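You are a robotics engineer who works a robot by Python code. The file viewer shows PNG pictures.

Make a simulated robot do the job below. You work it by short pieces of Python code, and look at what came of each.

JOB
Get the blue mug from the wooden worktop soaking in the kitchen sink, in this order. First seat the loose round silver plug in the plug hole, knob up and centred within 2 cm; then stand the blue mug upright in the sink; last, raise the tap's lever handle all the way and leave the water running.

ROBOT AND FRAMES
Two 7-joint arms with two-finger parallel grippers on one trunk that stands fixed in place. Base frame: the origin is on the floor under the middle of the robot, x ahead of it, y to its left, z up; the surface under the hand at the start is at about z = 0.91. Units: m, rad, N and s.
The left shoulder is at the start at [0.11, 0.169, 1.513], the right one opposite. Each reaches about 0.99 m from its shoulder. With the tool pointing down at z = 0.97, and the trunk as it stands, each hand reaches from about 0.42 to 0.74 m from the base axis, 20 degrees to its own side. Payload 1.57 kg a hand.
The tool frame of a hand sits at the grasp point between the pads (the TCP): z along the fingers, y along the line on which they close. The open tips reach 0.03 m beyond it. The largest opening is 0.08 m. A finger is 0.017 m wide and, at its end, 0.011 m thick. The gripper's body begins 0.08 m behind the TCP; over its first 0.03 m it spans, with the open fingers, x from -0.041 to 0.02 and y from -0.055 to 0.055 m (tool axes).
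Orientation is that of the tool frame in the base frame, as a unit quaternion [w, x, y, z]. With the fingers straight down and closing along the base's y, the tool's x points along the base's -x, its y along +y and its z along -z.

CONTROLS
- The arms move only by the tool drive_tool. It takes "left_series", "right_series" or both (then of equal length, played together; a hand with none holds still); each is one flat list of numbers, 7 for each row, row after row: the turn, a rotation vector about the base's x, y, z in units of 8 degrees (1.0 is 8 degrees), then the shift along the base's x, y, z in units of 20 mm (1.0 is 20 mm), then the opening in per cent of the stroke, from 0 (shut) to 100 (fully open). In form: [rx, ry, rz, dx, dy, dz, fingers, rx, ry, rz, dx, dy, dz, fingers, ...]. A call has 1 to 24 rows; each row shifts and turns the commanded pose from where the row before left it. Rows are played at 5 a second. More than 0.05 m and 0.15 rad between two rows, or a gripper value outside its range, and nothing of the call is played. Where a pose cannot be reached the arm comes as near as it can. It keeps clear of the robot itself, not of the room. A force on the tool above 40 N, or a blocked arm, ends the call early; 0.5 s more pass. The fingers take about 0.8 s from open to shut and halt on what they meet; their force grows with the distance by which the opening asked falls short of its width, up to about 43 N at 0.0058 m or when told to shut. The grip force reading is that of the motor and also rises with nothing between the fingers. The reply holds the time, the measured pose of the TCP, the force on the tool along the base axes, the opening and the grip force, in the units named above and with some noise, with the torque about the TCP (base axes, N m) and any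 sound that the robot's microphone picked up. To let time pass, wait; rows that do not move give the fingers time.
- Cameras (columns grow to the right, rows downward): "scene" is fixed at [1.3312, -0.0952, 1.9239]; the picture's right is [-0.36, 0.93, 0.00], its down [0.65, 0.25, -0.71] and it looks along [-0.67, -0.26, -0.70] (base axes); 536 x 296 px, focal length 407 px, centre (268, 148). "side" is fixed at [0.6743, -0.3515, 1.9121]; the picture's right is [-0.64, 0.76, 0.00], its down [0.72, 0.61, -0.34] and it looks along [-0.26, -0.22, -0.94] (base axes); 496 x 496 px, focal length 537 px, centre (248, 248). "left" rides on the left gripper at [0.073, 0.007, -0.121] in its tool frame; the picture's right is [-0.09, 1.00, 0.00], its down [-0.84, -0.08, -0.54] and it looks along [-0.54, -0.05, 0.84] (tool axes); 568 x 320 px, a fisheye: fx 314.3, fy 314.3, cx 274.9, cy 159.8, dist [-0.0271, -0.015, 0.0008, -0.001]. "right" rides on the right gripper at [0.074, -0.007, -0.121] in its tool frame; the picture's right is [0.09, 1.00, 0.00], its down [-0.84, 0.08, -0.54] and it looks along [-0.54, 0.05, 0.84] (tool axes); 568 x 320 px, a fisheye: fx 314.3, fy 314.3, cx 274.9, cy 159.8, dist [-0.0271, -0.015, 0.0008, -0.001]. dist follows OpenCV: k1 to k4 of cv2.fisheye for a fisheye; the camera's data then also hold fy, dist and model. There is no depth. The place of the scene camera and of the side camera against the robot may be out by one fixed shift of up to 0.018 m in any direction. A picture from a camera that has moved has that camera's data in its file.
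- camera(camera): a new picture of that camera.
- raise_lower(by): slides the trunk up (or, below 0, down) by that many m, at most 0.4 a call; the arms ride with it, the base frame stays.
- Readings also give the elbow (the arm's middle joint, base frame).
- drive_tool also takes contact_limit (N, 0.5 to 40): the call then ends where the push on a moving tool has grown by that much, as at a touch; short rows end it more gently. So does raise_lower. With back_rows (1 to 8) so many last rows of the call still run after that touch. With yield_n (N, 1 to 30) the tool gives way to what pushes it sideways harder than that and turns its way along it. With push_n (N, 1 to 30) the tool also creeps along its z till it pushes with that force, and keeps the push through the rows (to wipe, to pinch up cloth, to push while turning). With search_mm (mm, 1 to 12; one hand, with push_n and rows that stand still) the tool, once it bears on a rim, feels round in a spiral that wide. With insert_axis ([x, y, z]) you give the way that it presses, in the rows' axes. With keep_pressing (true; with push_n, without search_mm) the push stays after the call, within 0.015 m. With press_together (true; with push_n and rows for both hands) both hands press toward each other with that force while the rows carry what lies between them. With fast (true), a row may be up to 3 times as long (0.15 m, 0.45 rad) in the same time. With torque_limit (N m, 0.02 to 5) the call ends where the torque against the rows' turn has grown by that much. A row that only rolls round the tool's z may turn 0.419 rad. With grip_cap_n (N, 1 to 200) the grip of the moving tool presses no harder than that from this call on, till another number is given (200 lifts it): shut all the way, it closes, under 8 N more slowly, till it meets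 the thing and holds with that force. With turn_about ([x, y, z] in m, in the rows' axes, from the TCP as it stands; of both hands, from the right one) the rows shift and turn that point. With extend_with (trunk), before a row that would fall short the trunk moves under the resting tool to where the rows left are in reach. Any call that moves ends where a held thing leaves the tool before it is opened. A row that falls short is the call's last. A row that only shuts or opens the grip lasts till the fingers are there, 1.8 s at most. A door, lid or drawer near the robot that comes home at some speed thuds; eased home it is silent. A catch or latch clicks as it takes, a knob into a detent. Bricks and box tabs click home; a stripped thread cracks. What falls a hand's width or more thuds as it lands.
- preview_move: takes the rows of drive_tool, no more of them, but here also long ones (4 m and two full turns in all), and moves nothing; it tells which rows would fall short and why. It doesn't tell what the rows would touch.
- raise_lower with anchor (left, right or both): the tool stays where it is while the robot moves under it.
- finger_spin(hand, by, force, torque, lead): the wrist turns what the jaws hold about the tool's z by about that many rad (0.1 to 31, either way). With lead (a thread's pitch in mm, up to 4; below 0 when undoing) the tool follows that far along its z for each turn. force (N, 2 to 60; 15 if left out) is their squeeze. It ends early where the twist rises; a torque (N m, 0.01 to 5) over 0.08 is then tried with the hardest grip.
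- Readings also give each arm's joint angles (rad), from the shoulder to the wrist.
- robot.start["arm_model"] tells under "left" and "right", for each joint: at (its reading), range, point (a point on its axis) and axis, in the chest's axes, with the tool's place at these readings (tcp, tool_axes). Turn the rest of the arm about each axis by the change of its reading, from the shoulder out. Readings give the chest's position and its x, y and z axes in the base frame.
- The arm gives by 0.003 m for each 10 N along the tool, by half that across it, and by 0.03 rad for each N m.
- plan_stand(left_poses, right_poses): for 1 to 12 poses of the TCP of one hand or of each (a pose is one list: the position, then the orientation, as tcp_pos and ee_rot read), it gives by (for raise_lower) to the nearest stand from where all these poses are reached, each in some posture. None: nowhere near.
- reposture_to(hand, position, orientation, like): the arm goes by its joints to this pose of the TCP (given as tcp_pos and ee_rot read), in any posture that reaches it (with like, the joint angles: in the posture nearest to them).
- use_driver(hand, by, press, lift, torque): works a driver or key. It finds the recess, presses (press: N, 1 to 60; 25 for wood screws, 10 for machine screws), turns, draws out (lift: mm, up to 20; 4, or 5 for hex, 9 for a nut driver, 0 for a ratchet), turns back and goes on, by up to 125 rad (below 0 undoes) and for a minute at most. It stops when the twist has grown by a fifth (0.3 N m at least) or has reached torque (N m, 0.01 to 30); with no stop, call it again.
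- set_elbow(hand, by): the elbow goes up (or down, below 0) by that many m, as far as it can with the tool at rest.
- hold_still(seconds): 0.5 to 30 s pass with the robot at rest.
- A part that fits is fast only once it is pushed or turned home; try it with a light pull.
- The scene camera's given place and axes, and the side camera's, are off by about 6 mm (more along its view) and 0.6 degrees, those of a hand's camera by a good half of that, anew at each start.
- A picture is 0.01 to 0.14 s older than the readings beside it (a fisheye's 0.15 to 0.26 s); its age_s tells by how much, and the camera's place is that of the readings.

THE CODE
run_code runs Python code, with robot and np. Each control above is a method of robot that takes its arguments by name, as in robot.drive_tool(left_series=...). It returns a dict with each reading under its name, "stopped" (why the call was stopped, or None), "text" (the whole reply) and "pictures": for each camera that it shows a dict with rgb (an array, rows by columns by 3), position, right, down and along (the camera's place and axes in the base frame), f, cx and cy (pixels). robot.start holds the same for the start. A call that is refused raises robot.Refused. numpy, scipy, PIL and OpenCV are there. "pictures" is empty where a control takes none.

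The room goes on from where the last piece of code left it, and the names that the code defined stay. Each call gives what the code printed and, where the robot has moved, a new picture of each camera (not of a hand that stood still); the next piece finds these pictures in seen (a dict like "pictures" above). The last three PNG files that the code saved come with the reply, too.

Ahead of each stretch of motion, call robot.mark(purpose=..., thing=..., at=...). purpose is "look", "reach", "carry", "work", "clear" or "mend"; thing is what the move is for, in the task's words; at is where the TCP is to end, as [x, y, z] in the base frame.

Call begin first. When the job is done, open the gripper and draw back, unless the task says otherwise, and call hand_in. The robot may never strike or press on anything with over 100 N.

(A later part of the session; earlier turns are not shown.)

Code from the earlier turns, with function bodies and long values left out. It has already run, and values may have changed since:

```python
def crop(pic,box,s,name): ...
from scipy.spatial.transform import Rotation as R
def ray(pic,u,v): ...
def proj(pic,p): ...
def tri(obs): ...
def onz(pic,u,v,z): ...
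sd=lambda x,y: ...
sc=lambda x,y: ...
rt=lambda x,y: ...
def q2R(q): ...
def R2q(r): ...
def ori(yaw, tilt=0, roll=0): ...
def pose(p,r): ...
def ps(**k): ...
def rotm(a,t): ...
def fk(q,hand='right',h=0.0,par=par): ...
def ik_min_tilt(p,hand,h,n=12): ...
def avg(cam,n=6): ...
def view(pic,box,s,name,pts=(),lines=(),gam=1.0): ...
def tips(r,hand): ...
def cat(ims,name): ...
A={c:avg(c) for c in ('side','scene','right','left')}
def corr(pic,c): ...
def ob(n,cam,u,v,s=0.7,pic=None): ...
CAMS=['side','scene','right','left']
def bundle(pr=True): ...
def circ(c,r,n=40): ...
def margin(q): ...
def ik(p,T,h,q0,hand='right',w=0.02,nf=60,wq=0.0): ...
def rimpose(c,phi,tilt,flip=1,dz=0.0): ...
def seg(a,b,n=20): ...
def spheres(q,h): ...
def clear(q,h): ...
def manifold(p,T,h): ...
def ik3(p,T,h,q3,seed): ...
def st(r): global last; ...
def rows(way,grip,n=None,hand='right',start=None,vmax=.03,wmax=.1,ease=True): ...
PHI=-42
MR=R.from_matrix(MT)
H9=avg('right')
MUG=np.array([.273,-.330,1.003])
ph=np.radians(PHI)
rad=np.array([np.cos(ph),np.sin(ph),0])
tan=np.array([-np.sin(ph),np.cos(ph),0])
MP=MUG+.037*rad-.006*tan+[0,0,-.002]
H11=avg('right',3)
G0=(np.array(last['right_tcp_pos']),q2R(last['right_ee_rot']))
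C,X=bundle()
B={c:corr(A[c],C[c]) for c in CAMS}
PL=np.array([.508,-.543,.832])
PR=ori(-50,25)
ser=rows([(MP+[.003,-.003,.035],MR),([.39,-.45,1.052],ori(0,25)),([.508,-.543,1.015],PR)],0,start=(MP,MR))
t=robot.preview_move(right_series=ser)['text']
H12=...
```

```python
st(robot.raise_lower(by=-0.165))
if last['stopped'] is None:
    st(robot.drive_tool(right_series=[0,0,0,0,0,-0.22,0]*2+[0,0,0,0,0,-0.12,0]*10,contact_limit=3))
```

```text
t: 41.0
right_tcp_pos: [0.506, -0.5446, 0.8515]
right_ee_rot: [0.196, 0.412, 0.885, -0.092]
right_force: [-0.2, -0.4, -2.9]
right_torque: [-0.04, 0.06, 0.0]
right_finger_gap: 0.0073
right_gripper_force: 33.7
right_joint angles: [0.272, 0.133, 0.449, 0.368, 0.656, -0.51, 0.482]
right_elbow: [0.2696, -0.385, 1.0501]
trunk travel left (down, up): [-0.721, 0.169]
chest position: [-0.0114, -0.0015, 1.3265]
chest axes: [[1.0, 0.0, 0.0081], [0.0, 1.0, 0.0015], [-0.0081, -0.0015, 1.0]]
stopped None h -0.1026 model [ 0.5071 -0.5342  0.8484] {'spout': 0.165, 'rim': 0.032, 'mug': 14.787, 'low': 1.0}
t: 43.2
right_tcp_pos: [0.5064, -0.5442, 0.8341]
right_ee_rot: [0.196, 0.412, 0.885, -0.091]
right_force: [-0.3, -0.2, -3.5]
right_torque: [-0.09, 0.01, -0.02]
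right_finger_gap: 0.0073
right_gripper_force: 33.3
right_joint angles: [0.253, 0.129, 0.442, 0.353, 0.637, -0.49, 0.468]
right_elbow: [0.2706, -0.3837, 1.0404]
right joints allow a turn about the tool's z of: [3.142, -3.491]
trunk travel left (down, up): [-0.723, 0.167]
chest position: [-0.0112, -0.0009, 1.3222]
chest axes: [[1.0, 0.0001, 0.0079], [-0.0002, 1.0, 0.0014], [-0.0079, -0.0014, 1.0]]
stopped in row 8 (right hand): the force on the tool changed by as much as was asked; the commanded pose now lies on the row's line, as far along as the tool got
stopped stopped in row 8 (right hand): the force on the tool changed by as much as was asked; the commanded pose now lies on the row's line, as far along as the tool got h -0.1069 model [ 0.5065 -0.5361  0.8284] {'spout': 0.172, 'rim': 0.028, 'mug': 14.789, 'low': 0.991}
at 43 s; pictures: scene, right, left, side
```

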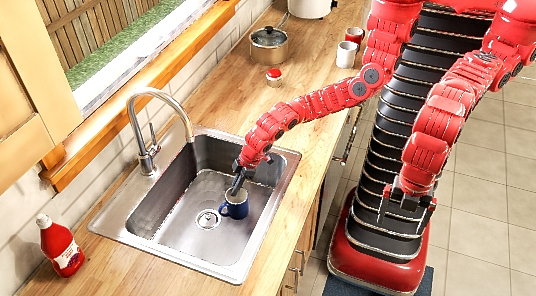

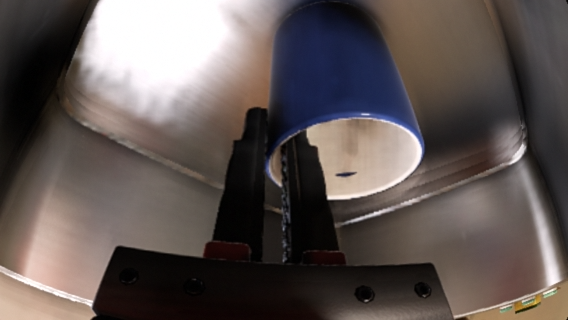

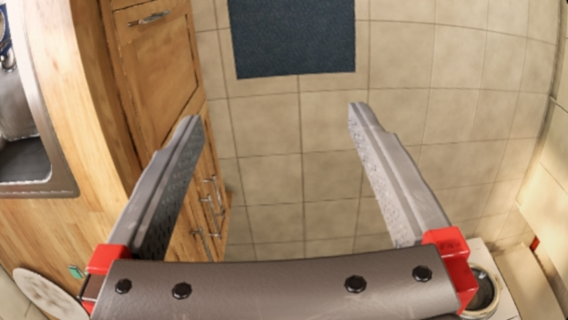

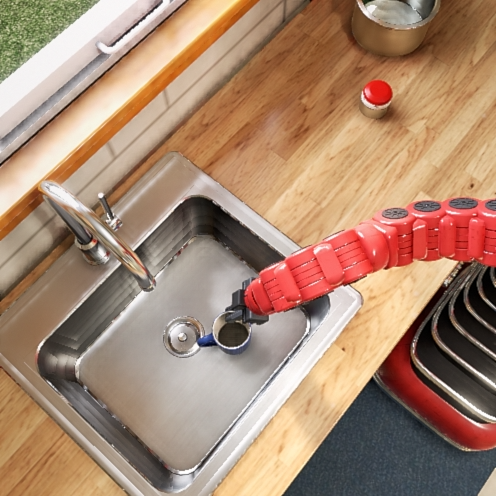

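```python
h9=corr(H9,C['right']);h12=corr(H12,C['right'])
def ony(pic,u,v,y):
    o,d=ray(pic,u,v);return (o+d*(y-o[1])/d[1]).round(4)
def xline(obs):
    Am=[];b=[]
    for pic,u,v in obs:
        o,d=ray(pic,u,v);n=np.array([-d[2],d[1]]);n/=np.linalg.norm(n);Am.append(n);b.append(n@o[1:])
    return np.linalg.lstsq(np.array(Am),np.array(b),rcond=None)[0].round(3)
print('sill lower edge',xline([(B['side'],100/4,150+272/4),(B['right'],220/3,150/3),(B['scene'],80+100/4,70+305/4)]))
print('wall foot',onz(B['side'],100/4,150+510/4,.905))
print('seam',ony(h9,55+650/9,155+262/9,-.8143),ony(h9,55+515/9,155+465/9,-.8143),'end',ony(h9,55+440/9,155+255/9,-.8143))
LT,LB=X['ltip'],X['lbase'];LG=LB+(LT-LB)*(1.047-LB[2])/(LT[2]-LB[2])
LR=R.from_euler('y',-3.5,degrees=True)*ori(-77,65);lz=LR.as_matrix()[:,2];LP=LG-.014*lz;LPRE=LP-.04*lz;print(LG,LP,LPRE)
p0=np.array(last['right_tcp_pos'])+[0,0,-.001]
ser=rows([(p0+[0,0,.055],PR),([.505,-.62,1.01],ori(-62,43)),(LPRE,LR)],[42,42,45,45],start=(p0,PR))
print(len(ser)/7,robot.preview_move(right_series=ser)['text'])
q=np.array(last['right_joint angles'])
for p,r_ in zip(*rows.path):
    q,e1,e2=ik(p,r_.as_matrix(),-.107,q,wq=.01);print(p.round(3),q.round(2),clear(q,-.107))
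PIV=np.array([.553,-.8143,.956])
for a in (0,15,30,45):
    Ra=R.from_euler('y',-a,degrees=True);p=PIV+Ra.apply(LP-PIV);q,e1,e2=ik(p,(Ra*LR).as_matrix(),-.107,q,wq=.01);print(a,p.round(3),q.round(2),round(e1,4),clear(q,-.107),(p+(Ra*LR).apply([.074,-.007,-.121])).round(3))
```

```text
sill lower edge [-0.879  1.069]
wall foot [ 0.73   -0.8893  0.905 ]
seam [ 0.563  -0.8143  0.9409] [ 0.5568 -0.8143  0.98  ] end [ 0.536  -0.8143  0.9617]
[ 0.53925445 -0.81441129  1.047     ] [ 0.53604433 -0.80204818  1.05273137] [ 0.52687253 -0.76672501  1.06910672]
15.0 every row is in reach
[ 0.506 -0.544  0.833] [ 0.32  0.14  0.4   0.36  0.58 -0.5   0.43] {'spout': 0.165, 'rim': 0.028, 'mug': 14.789, 'low': 0.988}
[ 0.506 -0.544  0.848] [ 0.36  0.15  0.39  0.38  0.57 -0.52  0.43] {'spout': 0.16, 'rim': 0.031, 'mug': 14.789, 'low': 0.989}
[ 0.506 -0.544  0.866] [ 0.38  0.15  0.39  0.39  0.58 -0.54  0.43] {'spout': 0.156, 'rim': 0.039, 'mug': 14.789, 'low': 0.995}
[ 0.506 -0.544  0.888] [ 0.4   0.16  0.41  0.41  0.62 -0.57  0.45] {'spout': 0.148, 'rim': 0.052, 'mug': 14.789, 'low': 1.003}
[ 0.506 -0.548  0.911] [ 0.41  0.16  0.42  0.43  0.63 -0.58  0.52] {'spout': 0.137, 'rim': 0.066, 'mug': 14.789, 'low': 1.009}
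[ 0.506 -0.558  0.937] [ 0.43  0.16  0.44  0.45  0.62 -0.58  0.57] {'spout': 0.124, 'rim': 0.082, 'mug': 14.789, 'low': 1.015}
[ 0.506 -0.575  0.964] [ 0.45  0.17  0.44  0.46  0.59 -0.59  0.6 ] {'spout': 0.112, 'rim': 0.099, 'mug': 14.789, 'low': 1.02}
[ 0.505 -0.596  0.988] [ 0.47  0.18  0.44  0.46  0.54 -0.58  0.6 ] {'spout': 0.102, 'rim': 0.114, 'mug': 14.789, 'low': 1.024}
[ 0.505 -0.617  1.008] [ 0.48  0.19  0.43  0.45  0.47 -0.58  0.6 ] {'spout': 0.093, 'rim': 0.125, 'mug': 14.789, 'low': 1.026}
[ 0.506 -0.638  1.023] [ 0.48  0.2   0.41  0.45  0.37 -0.56  0.6 ] {'spout': 0.079, 'rim': 0.132, 'mug': 14.789, 'low': 1.026}
[ 0.508 -0.661  1.036] [ 0.48  0.21  0.39  0.43  0.25 -0.54  0.59] {'spout': 0.064, 'rim': 0.139, 'mug': 14.789, 'low': 1.026}
[ 0.512 -0.685  1.048] [ 0.47  0.22  0.36  0.41  0.14 -0.51  0.59] {'spout': 0.051, 'rim': 0.145, 'mug': 14.789, 'low': 1.028}
[ 0.516 -0.709  1.057] [ 0.46  0.24  0.34  0.38  0.03 -0.47  0.59] {'spout': 0.04, 'rim': 0.15, 'mug': 14.789, 'low': 1.032}
[ 0.52  -0.731  1.063] [ 0.46  0.26  0.32  0.35 -0.06 -0.43  0.61] {'spout': 0.036, 'rim': 0.148, 'mug': 14.789, 'low': 1.038}
[ 0.524 -0.751  1.067] [ 0.46  0.28  0.3   0.31 -0.15 -0.39  0.63] {'spout': 0.037, 'rim': 0.148, 'mug': 14.789, 'low': 1.043}
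[ 0.527 -0.767  1.069] [ 0.47  0.29  0.28  0.28 -0.23 -0.36  0.66] {'spout': 0.041, 'rim': 0.15, 'mug': 14.789, 'low': 1.049}
0 [ 0.536 -0.802  1.053] [ 0.54  0.34  0.21  0.2  -0.35 -0.29  0.67] 0.0 {'spout': 0.062, 'rim': 0.134, 'mug': 14.789, 'low': 1.069} [ 0.499 -0.666  1.034]
15 [ 0.512 -0.802  1.045] [ 0.64  0.28  0.22  0.27 -0.17 -0.26  0.81] 0.0 {'spout': 0.086, 'rim': 0.121, 'mug': 14.789, 'low': 1.03} [ 0.48  -0.666  1.018]
30 [ 0.49  -0.802  1.031] [ 0.74  0.24  0.2   0.29 -0.09 -0.21  0.99] 0.0 {'spout': 0.113, 'rim': 0.103, 'mug': 14.789, 'low': 1.0} [ 0.467 -0.666  0.997]
45 [ 0.473 -0.802  1.012] [ 0.84  0.21  0.16  0.28 -0.11 -0.12  1.19] 0.0 {'spout': 0.142, 'rim': 0.069, 'mug': 14.789, 'low': 0.974} [ 0.459 -0.666  0.973]
at 43 s; pictures: scene, side
```

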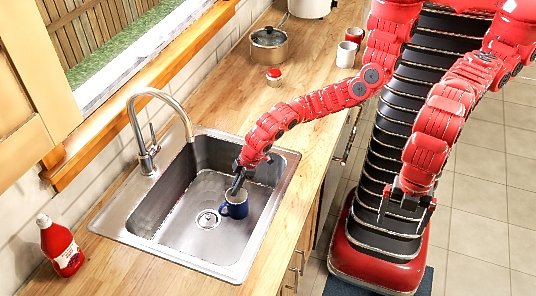

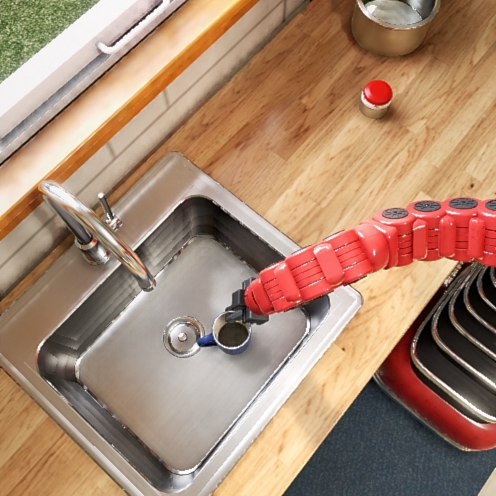

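```python
robot.mark(purpose='clear',thing='blue mug',at=(p0+[0,0,.052]).tolist())
ser=[0,0,0,0,0,-.05,0, 0,0,0,0,0,0,18, 0,0,0,0,0,0,32, 0,0,0,0,0,0,42, 0,0,0,0,0,0.05,42]+rows([(p0+[0,0,.052],PR)],42,start=(p0+[0,0,.001],PR),n=4)
st(robot.drive_tool(right_series=ser))
```

```text
t: 45.6
right_tcp_pos: [0.5058, -0.5435, 0.8835]
right_ee_rot: [0.2, 0.411, 0.884, -0.093]
right_force: [-0.7, 0.6, 0.0]
right_torque: [0.03, 0.01, 0.03]
right_finger_gap: 0.0334
right_gripper_force: 0.0
right_joint angles: [0.33, 0.143, 0.456, 0.4, 0.686, -0.548, 0.503]
right_elbow: [0.2676, -0.3944, 1.0628]
right joints allow a turn about the tool's z of: [3.142, -3.491]
trunk travel left (down, up): [-0.723, 0.167]
chest position: [-0.0117, -0.0008, 1.3223]
chest axes: [[1.0, 0.0001, 0.0082], [-0.0001, 1.0, 0.0013], [-0.0082, -0.0013, 1.0]]
stopped None h -0.1068 model [ 0.505  -0.5353  0.8777] {'spout': 0.159, 'rim': 0.044, 'mug': 14.789, 'low': 1.006}
at 46 s; pictures: scene, right, side
```

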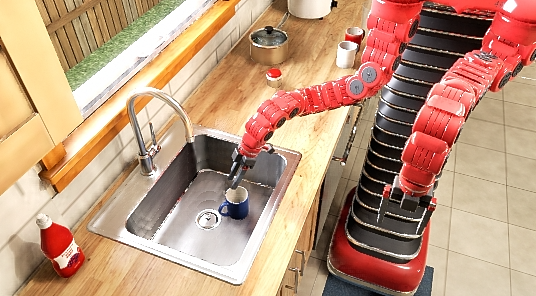

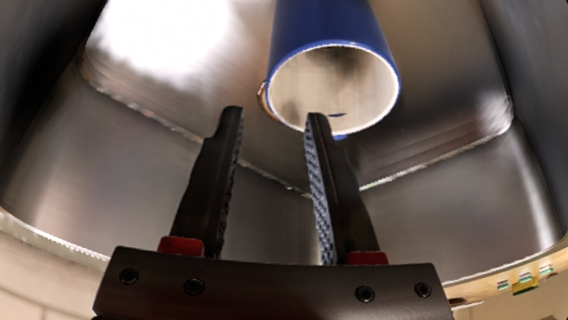

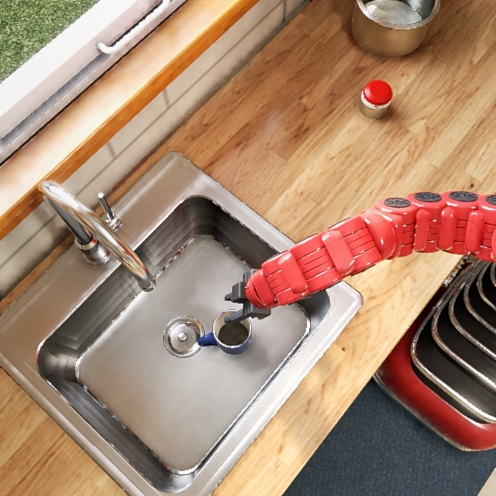

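```python
robot.mark(purpose='reach',thing="tap's lever handle",at=LP.tolist())
ser=rows([([.50,-.62,1.005],ori(-62,43)),(LPRE,LR)],[42,42,42])
t=robot.preview_move(right_series=ser)['text'];print(len(ser)/7,t)
if t.startswith('every'):
    st(robot.drive_tool(right_series=ser))
    H13=avg('right',4)
    view(corr(H13,C['right']),(150,0,480,260),4,'a.png',pts=[LT,LB,LG],lines=tips(last,'right'),gam=.8)
    view(corr(avg('side',3),C['side']),(40,150,220,310),6,'b.png',pts=[LT,LB,LG],lines=tips(last,'right'))
```

```text
13.0 every row is in reach
t: 48.8
right_tcp_pos: [0.5268, -0.766, 1.0707]
right_ee_rot: [0.438, 0.535, 0.649, -0.316]
right_force: [-0.9, -0.7, 0.1]
right_torque: [-0.02, 0.01, 0.0]
right_finger_gap: 0.0334
right_gripper_force: 0.0
right_joint angles: [0.134, 0.291, 0.476, 0.206, -0.073, -0.309, 0.747]
right_elbow: [0.3517, -0.4049, 1.1251]
right joints allow a turn about the tool's z of: [2.269, -3.665]
trunk travel left (down, up): [-0.723, 0.167]
chest position: [-0.011, -0.0015, 1.3276]
chest axes: [[1.0, 0.0, 0.008], [0.0, 1.0, 0.0015], [-0.008, -0.0015, 1.0]]
stopped None h -0.1015 model [ 0.5343 -0.7564  1.0562] {'spout': 0.029, 'rim': 0.155, 'mug': 14.786, 'low': 1.072}
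at 49 s; pictures: scene, right, side, a.png, b.png
```

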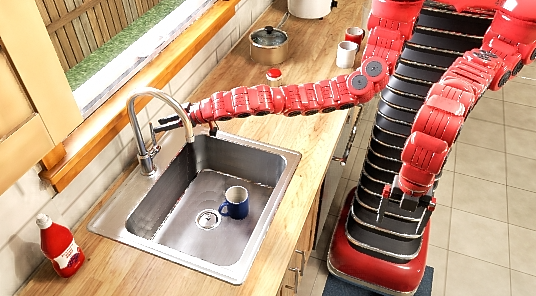

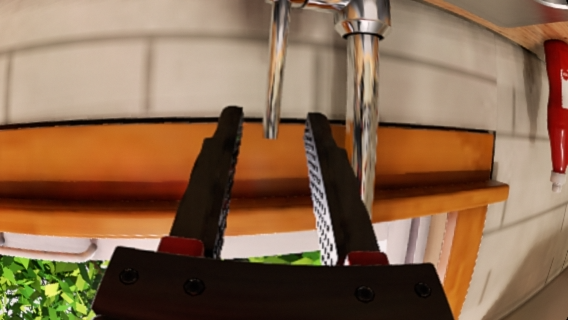

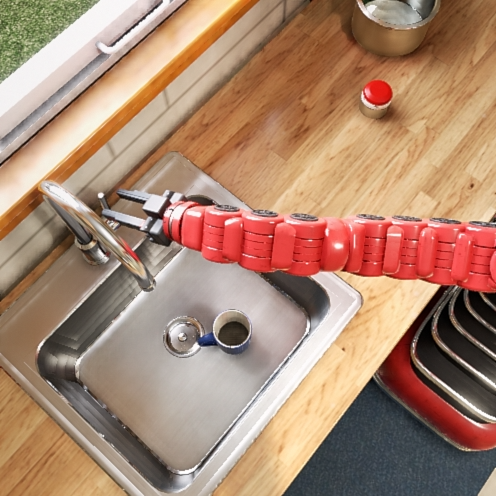

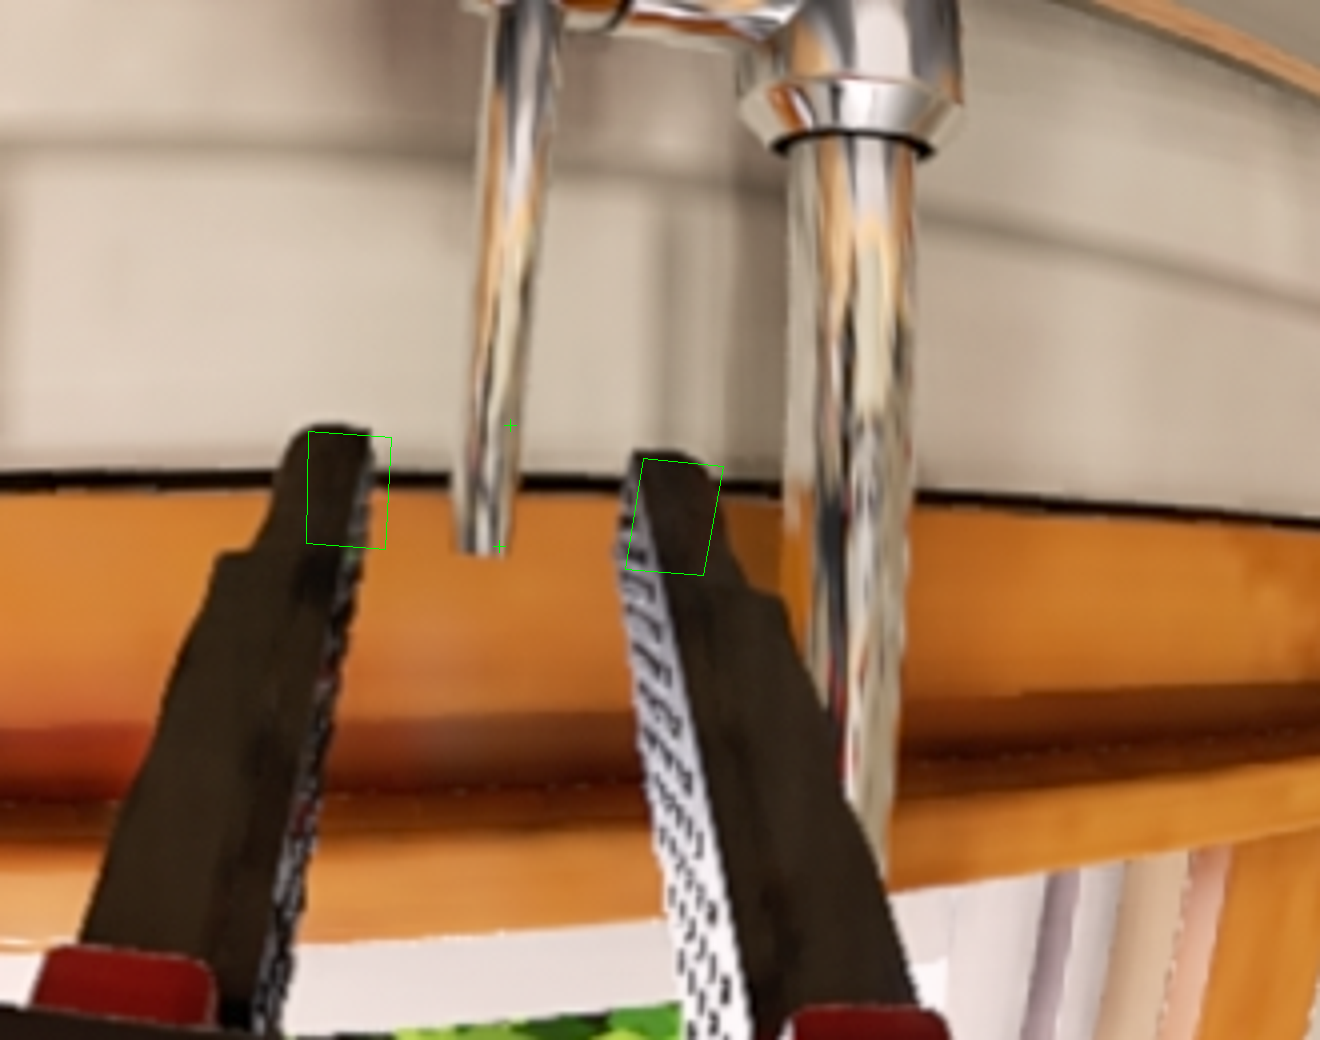

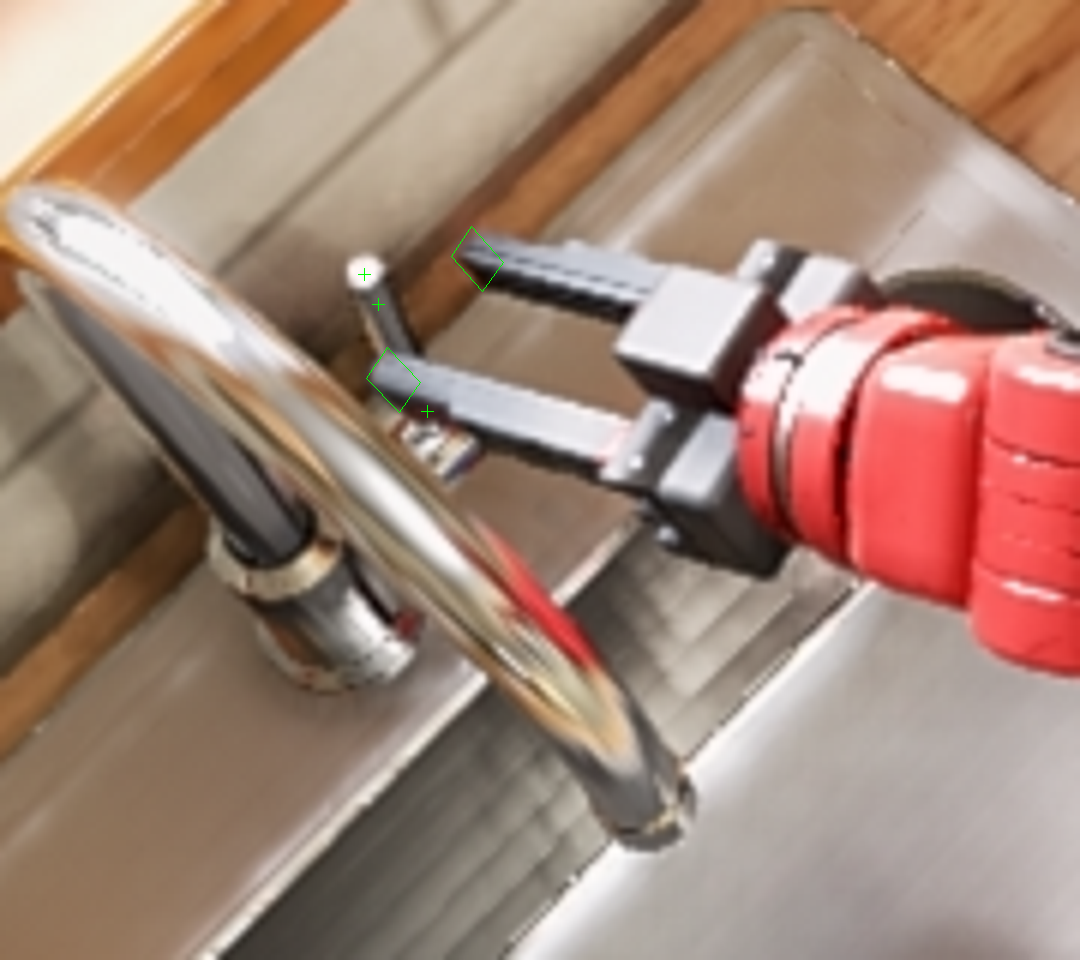

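```python
LP2=LP+[-.001,0,0]
ser=rows([(LP2,LR)],[42,32],n=4,start=(LPRE,LR))+[0,0,0,0,0,0,20,0,0,0,0,0,0,0]
st(robot.drive_tool(right_series=ser,grip_cap_n=10))
H14=avg('right',3)
view(corr(H14,C['right']),(150,0,480,260),4,'a.png',pts=[LT,LG],gam=.7)
```

```text
t: 51.9
right_tcp_pos: [0.535, -0.8033, 1.0544]
right_ee_rot: [0.438, 0.538, 0.647, -0.316]
right_force: [-1.2, 1.8, 1.2]
right_mean force: [-0.82, 0.37, 0.42]
right_torque: [0.03, 0.05, 0.01]
right_finger_gap: 0.0114
right_gripper_force: 11.4
right_joint angles: [0.215, 0.387, 0.4, 0.089, -0.323, -0.204, 0.742]
right_elbow: [0.3826, -0.4185, 1.1543]
right joints allow a turn about the tool's z of: [2.269, -3.665]
trunk travel left (down, up): [-0.723, 0.167]
chest position: [-0.0113, -0.0011, 1.3276]
chest axes: [[1.0, -0.0001, 0.0082], [0.0001, 1.0, 0.0012], [-0.0082, -0.0012, 1.0]]
stopped None h -0.1015 model [ 0.5426 -0.7938  1.0397] {'spout': 0.054, 'rim': 0.131, 'mug': 14.786, 'low': 1.107}
at 52 s; pictures: scene, right, side, a.png
```

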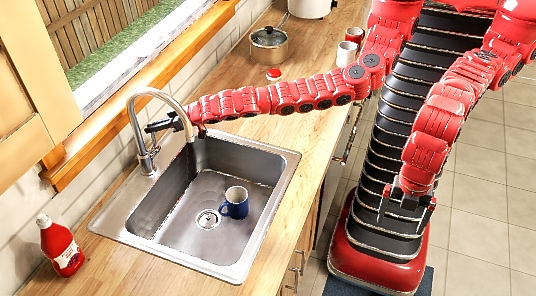

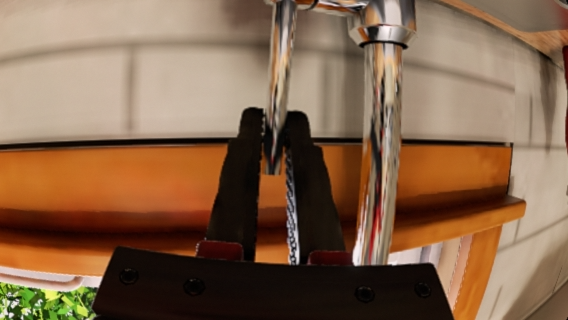

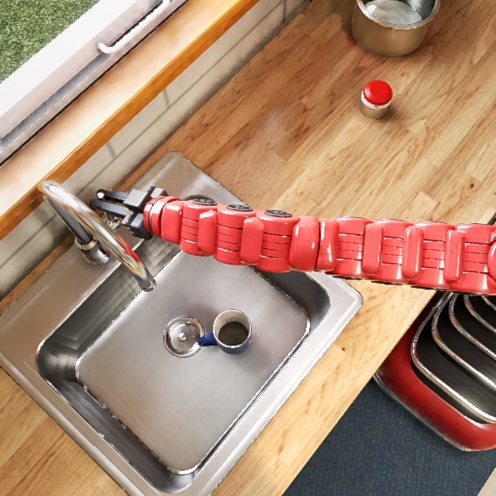

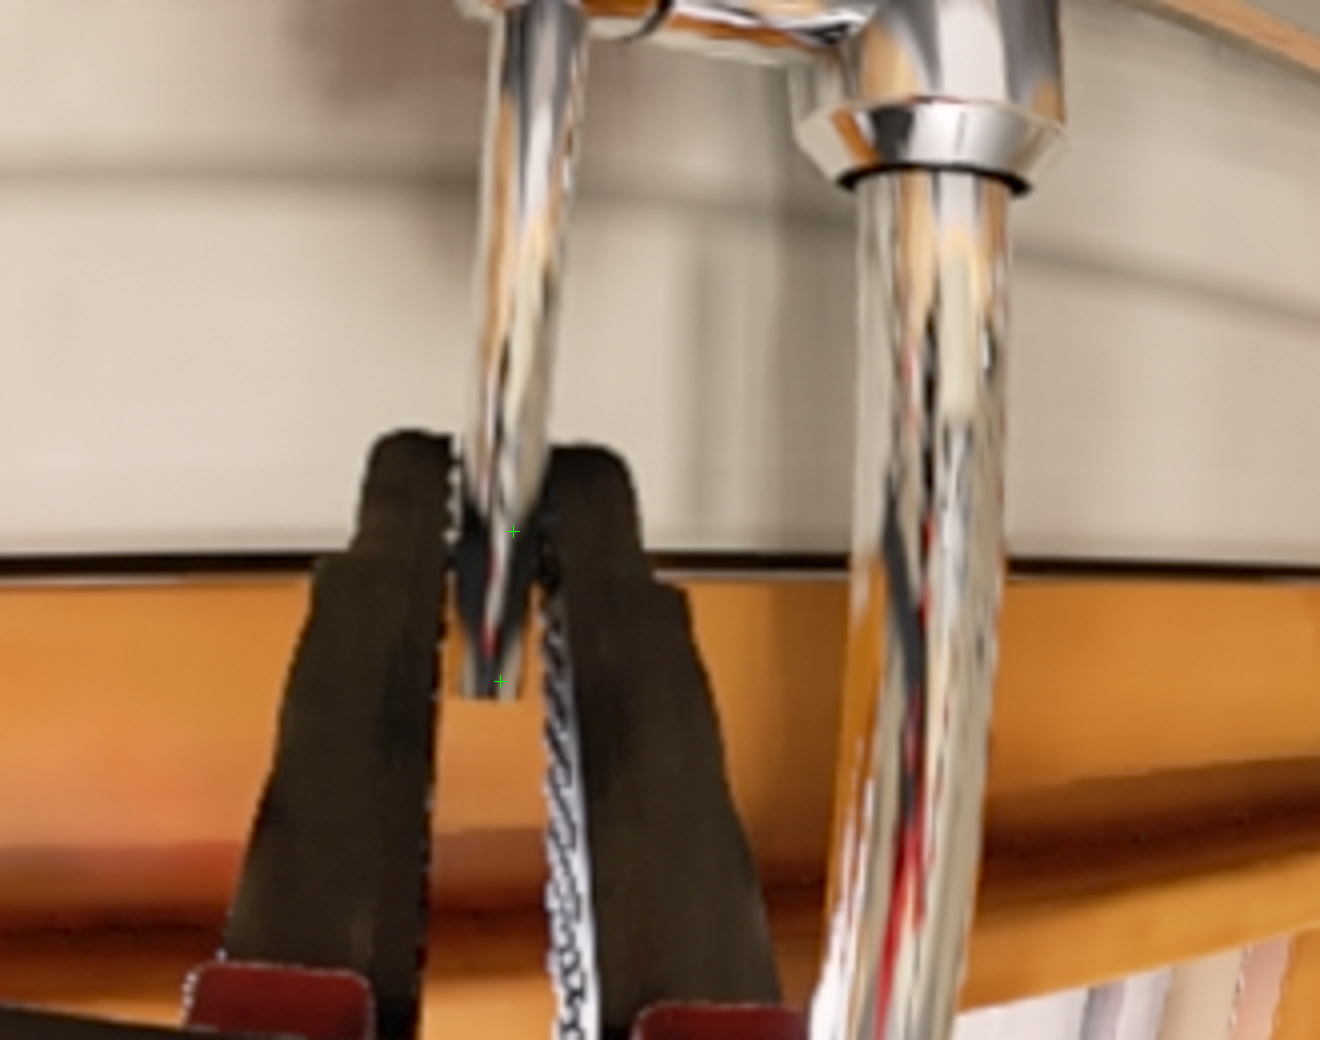

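```python
PIV=np.array([.556,-.8143,.960])
robot.mark(purpose='work',thing="tap's lever handle",at=(PIV+R.from_euler('y',-30,degrees=True).apply(LP2-PIV)).tolist())
L0=(np.array(last['right_tcp_pos']),q2R(last['right_ee_rot']))
def swing(deg,n,lim):
    st(robot.drive_tool(right_series=[0,-deg/n/8,0,0,0,0,0]*n,turn_about=(PIV-np.array(last['right_tcp_pos'])).tolist(),contact_limit=lim))
    print('turned',np.degrees((q2R(last['right_ee_rot'])*L0[1].inv()).as_rotvec()).round(1))
swing(18,8,10)
view(corr(avg('scene',3),C['scene']),(115,80,265,240),6,'a.png',pts=[LT,LB])
```

```text
t: 53.0
right_tcp_pos: [0.5347, -0.8009, 1.054]
right_ee_rot: [0.449, 0.542, 0.64, -0.307]
right_force: [1.7, -2.7, -4.0]
right_torque: [0.09, 0.15, 0.01]
right_finger_gap: 0.012
right_gripper_force: 7.2
right_joint angles: [0.182, 0.379, 0.426, 0.093, -0.265, -0.197, 0.744]
right_elbow: [0.3799, -0.4147, 1.1476]
right joints allow a turn about the tool's z of: [2.269, -3.665]
trunk travel left (down, up): [-0.725, 0.165]
chest position: [-0.0106, -0.0026, 1.3285]
chest axes: [[1.0, -0.0002, 0.0077], [0.0002, 1.0, 0.0021], [-0.0077, -0.0021, 1.0]]
stopped in row 3 (right hand): the force on the tool changed by as much as was asked; the commanded pose now lies on the row's line, as far along as the tool got
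stopped stopped in row 3 (right hand): the force on the tool changed by as much as was asked; the commanded pose now lies on the row's line, as far along as the tool got h -0.1006 model [ 0.5428 -0.7928  1.0457] {'spout': 0.053, 'rim': 0.134, 'mug': 14.786, 'low': 1.107}
turned [-0.1 -1.9  0.1]
at 53 s; pictures: scene, right, side, a.png
```

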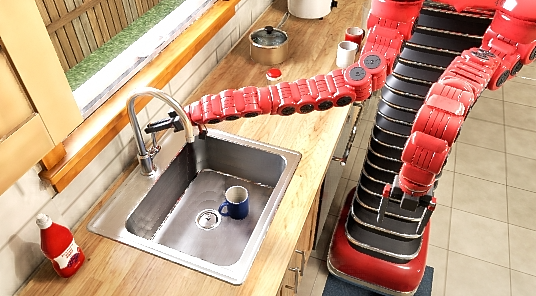

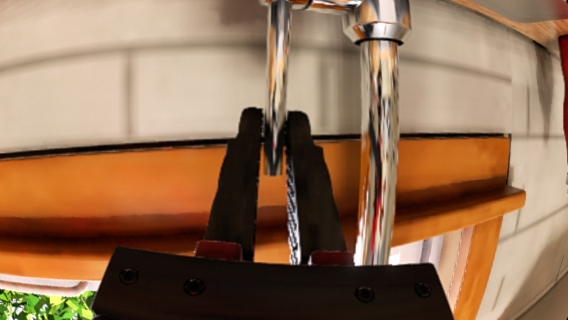

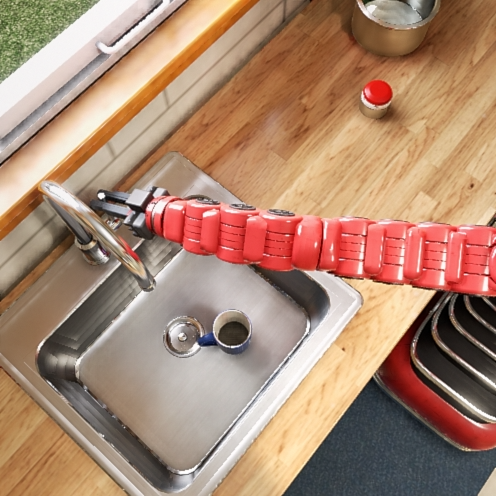

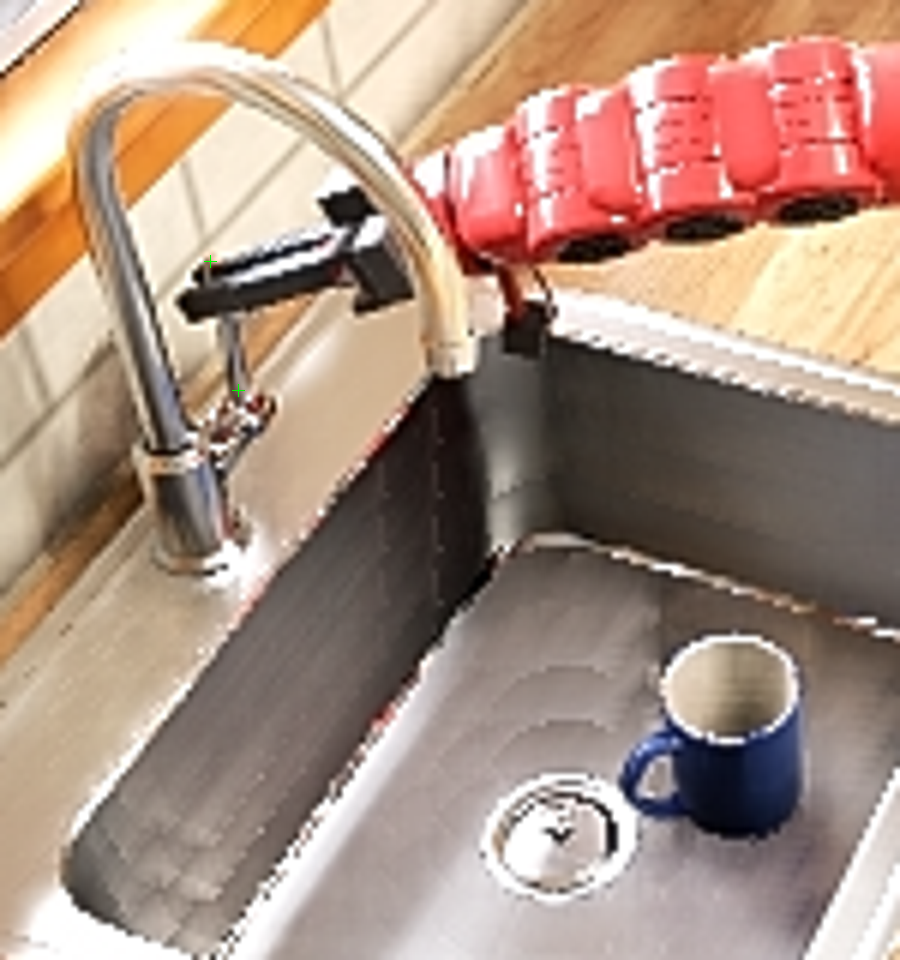

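```python
H15=avg('right',6);S15=avg('side',6)
L=[seg(LB,LT),seg([.604,-.8143,.99],[.604,-.8143,1.15])]
cat([view(corr(H14,C['right']),(240,0,420,200),5,None,lines=L,gam=.7),view(corr(H15,C['right']),(240,0,420,200),5,None,lines=L,gam=.7)],'a.png')
cat([view(B['side'],(80,175,140,240),12,None,pts=[LT]),view(corr(S15,C['side']),(80,175,140,240),12,None,pts=[LT])],'b.png')
view(h12,(115,170,225,260),10,'c.png',gam=.8)
r=robot.camera(camera='side');print(r['text'])
```

```text
taken
at 53 s; pictures: a.png, b.png, c.png
```

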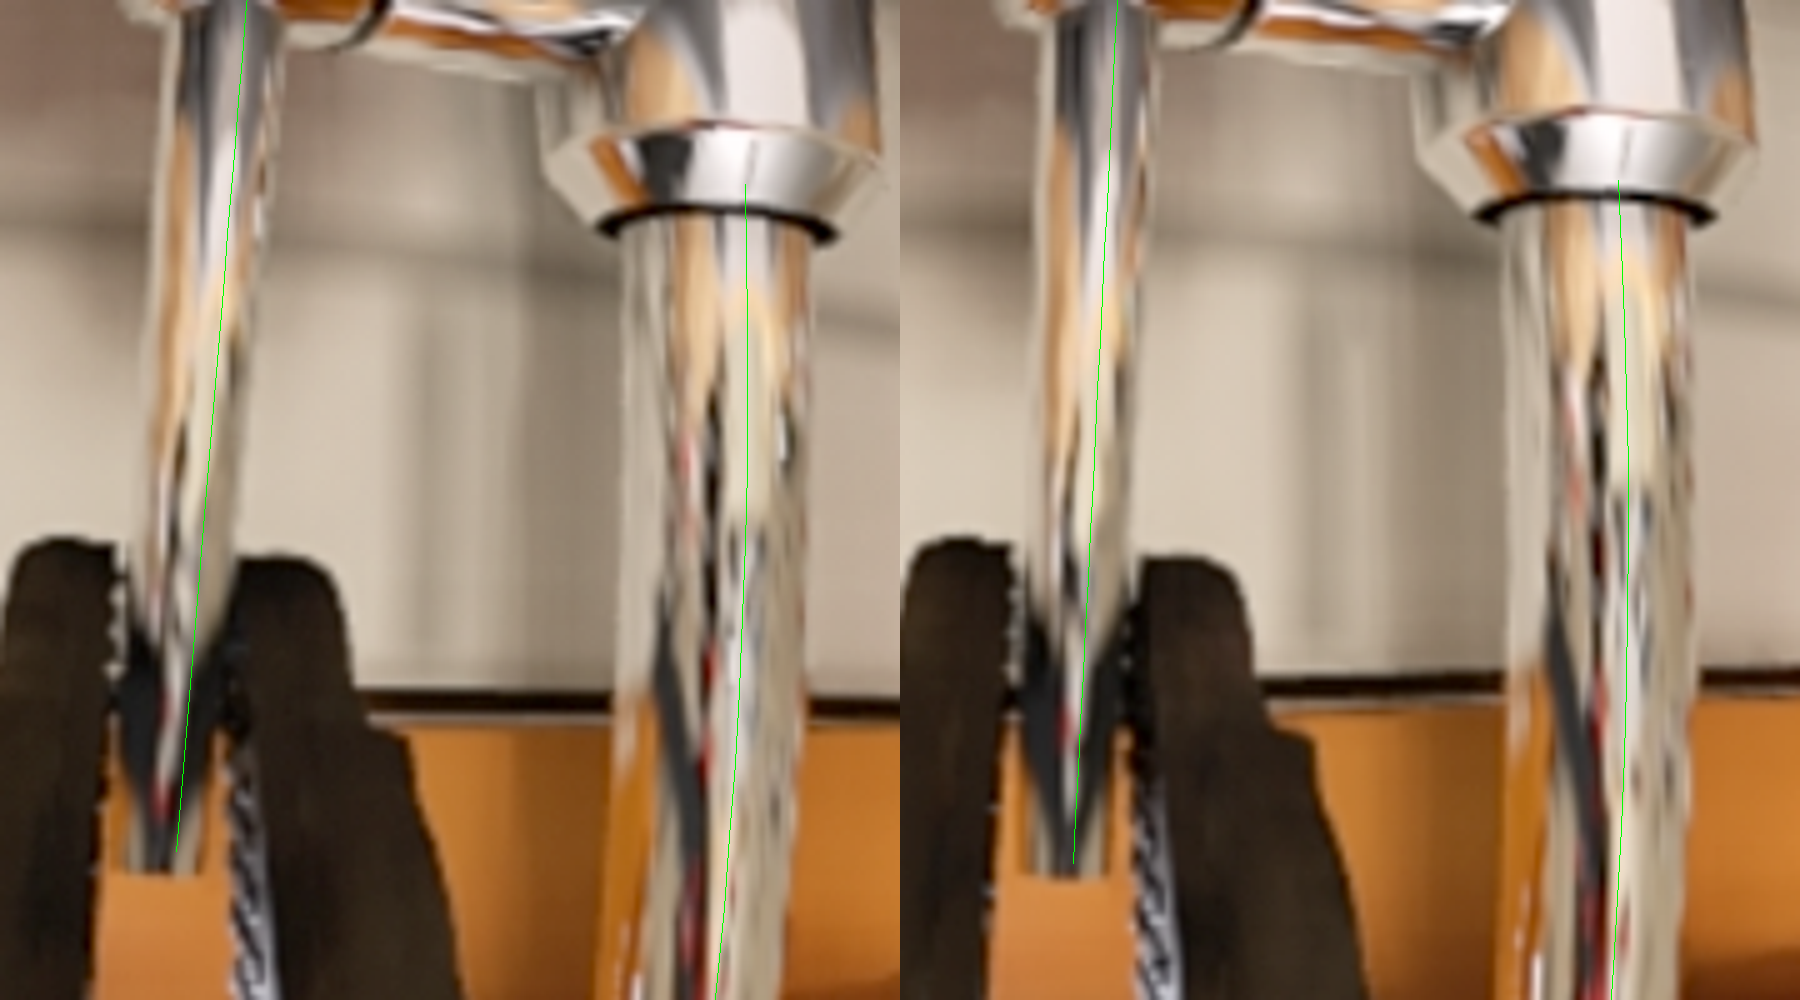

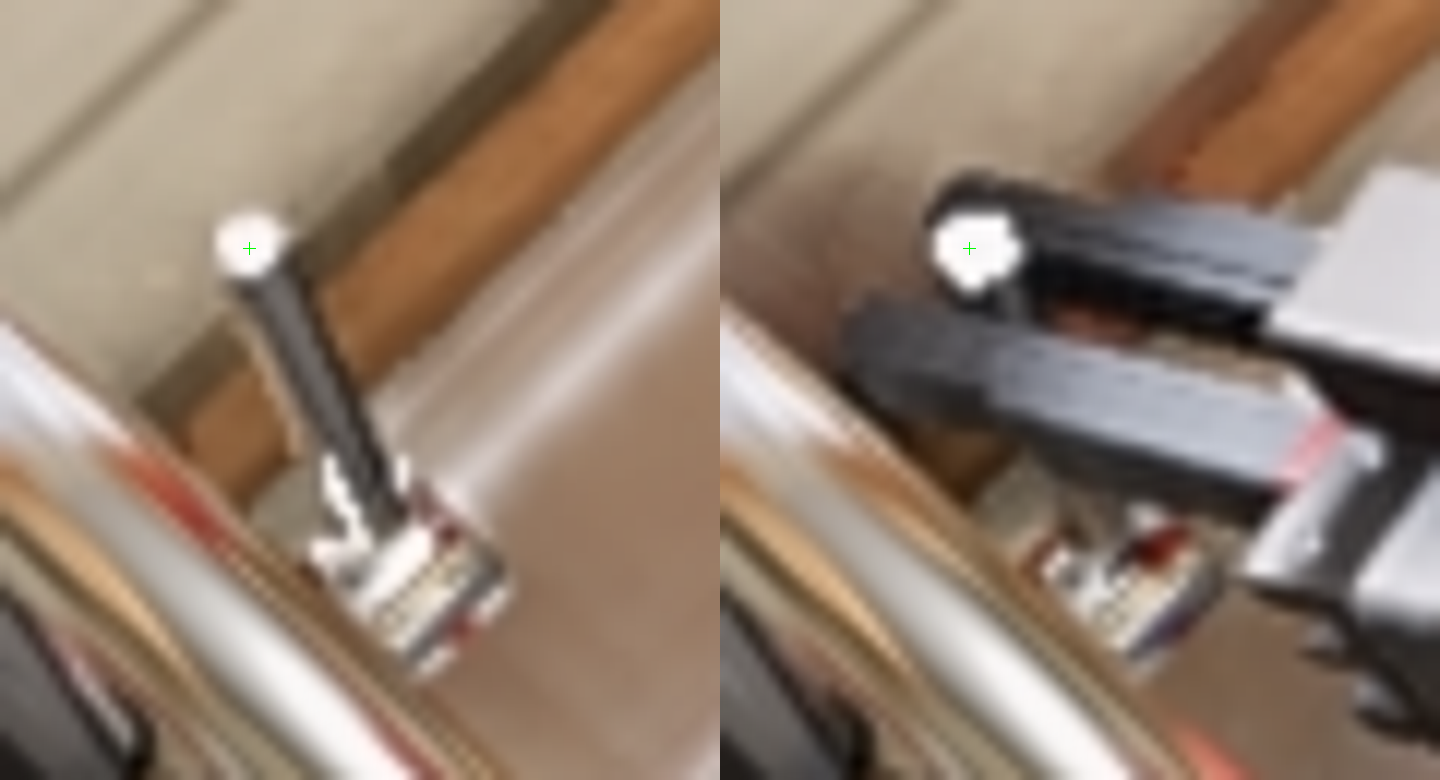

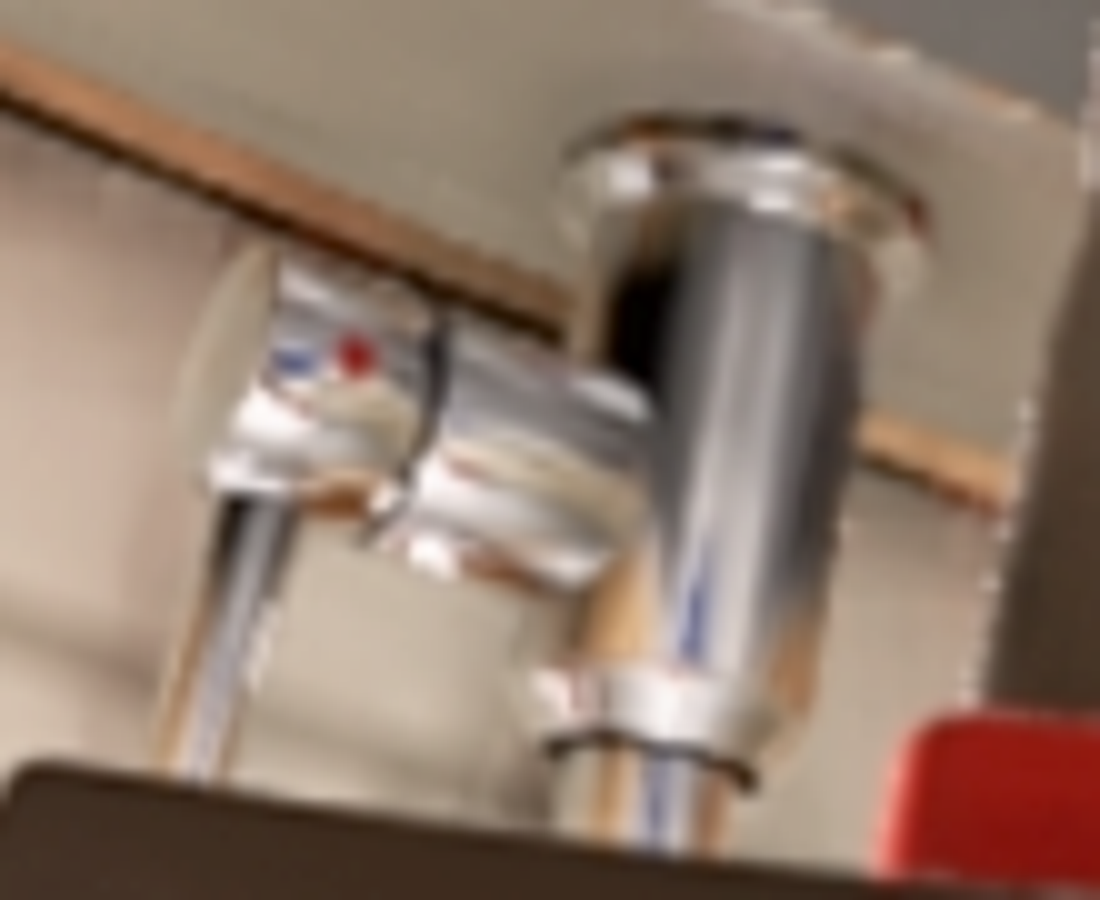

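```python
st(robot.drive_tool(right_series=[0,-.5/8,0,-.06,-.01,-.022,0]*5+[0,0,0,0,0,0,0]*2,contact_limit=20,grip_cap_n=16))
print('turned',np.degrees((q2R(last['right_ee_rot'])*L0[1].inv()).as_rotvec()).round(1))
H16=avg('right',4);S16=avg('side',4)
view(corr(H16,C['right']),(240,0,420,200),5,'a.png',lines=L,gam=.7)
cat([view(B['side'],(80,175,140,240),12,None,pts=[LT]),view(corr(S16,C['side']),(80,175,140,240),12,None,pts=[LT])],'b.png')
```

```text
t: 54.6
right_tcp_pos: [0.5344, -0.8005, 1.0537]
right_ee_rot: [0.465, 0.542, 0.633, -0.298]
right_force: [9.7, -3.2, 2.8]
right_mean force: [8.77, -2.23, 2.56]
right_torque: [-0.01, 0.37, 0.02]
right_finger_gap: 0.0125
right_gripper_force: 18.8
right_joint angles: [0.157, 0.368, 0.447, 0.094, -0.201, -0.185, 0.744]
right_elbow: [0.3739, -0.4149, 1.1481]
right joints allow a turn about the tool's z of: [2.269, -3.665]
trunk travel left (down, up): [-0.725, 0.165]
chest position: [-0.0082, -0.0027, 1.3287]
chest axes: [[1.0, 0.0002, 0.0065], [-0.0002, 1.0, 0.0017], [-0.0065, -0.0017, 1.0]]
stopped None h -0.1004 model [ 0.5422 -0.7915  1.0431] {'spout': 0.054, 'rim': 0.131, 'mug': 14.786, 'low': 1.101}
turned [-0.6 -4.   0.7]
at 55 s; pictures: scene, right, side, a.png, b.png
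```

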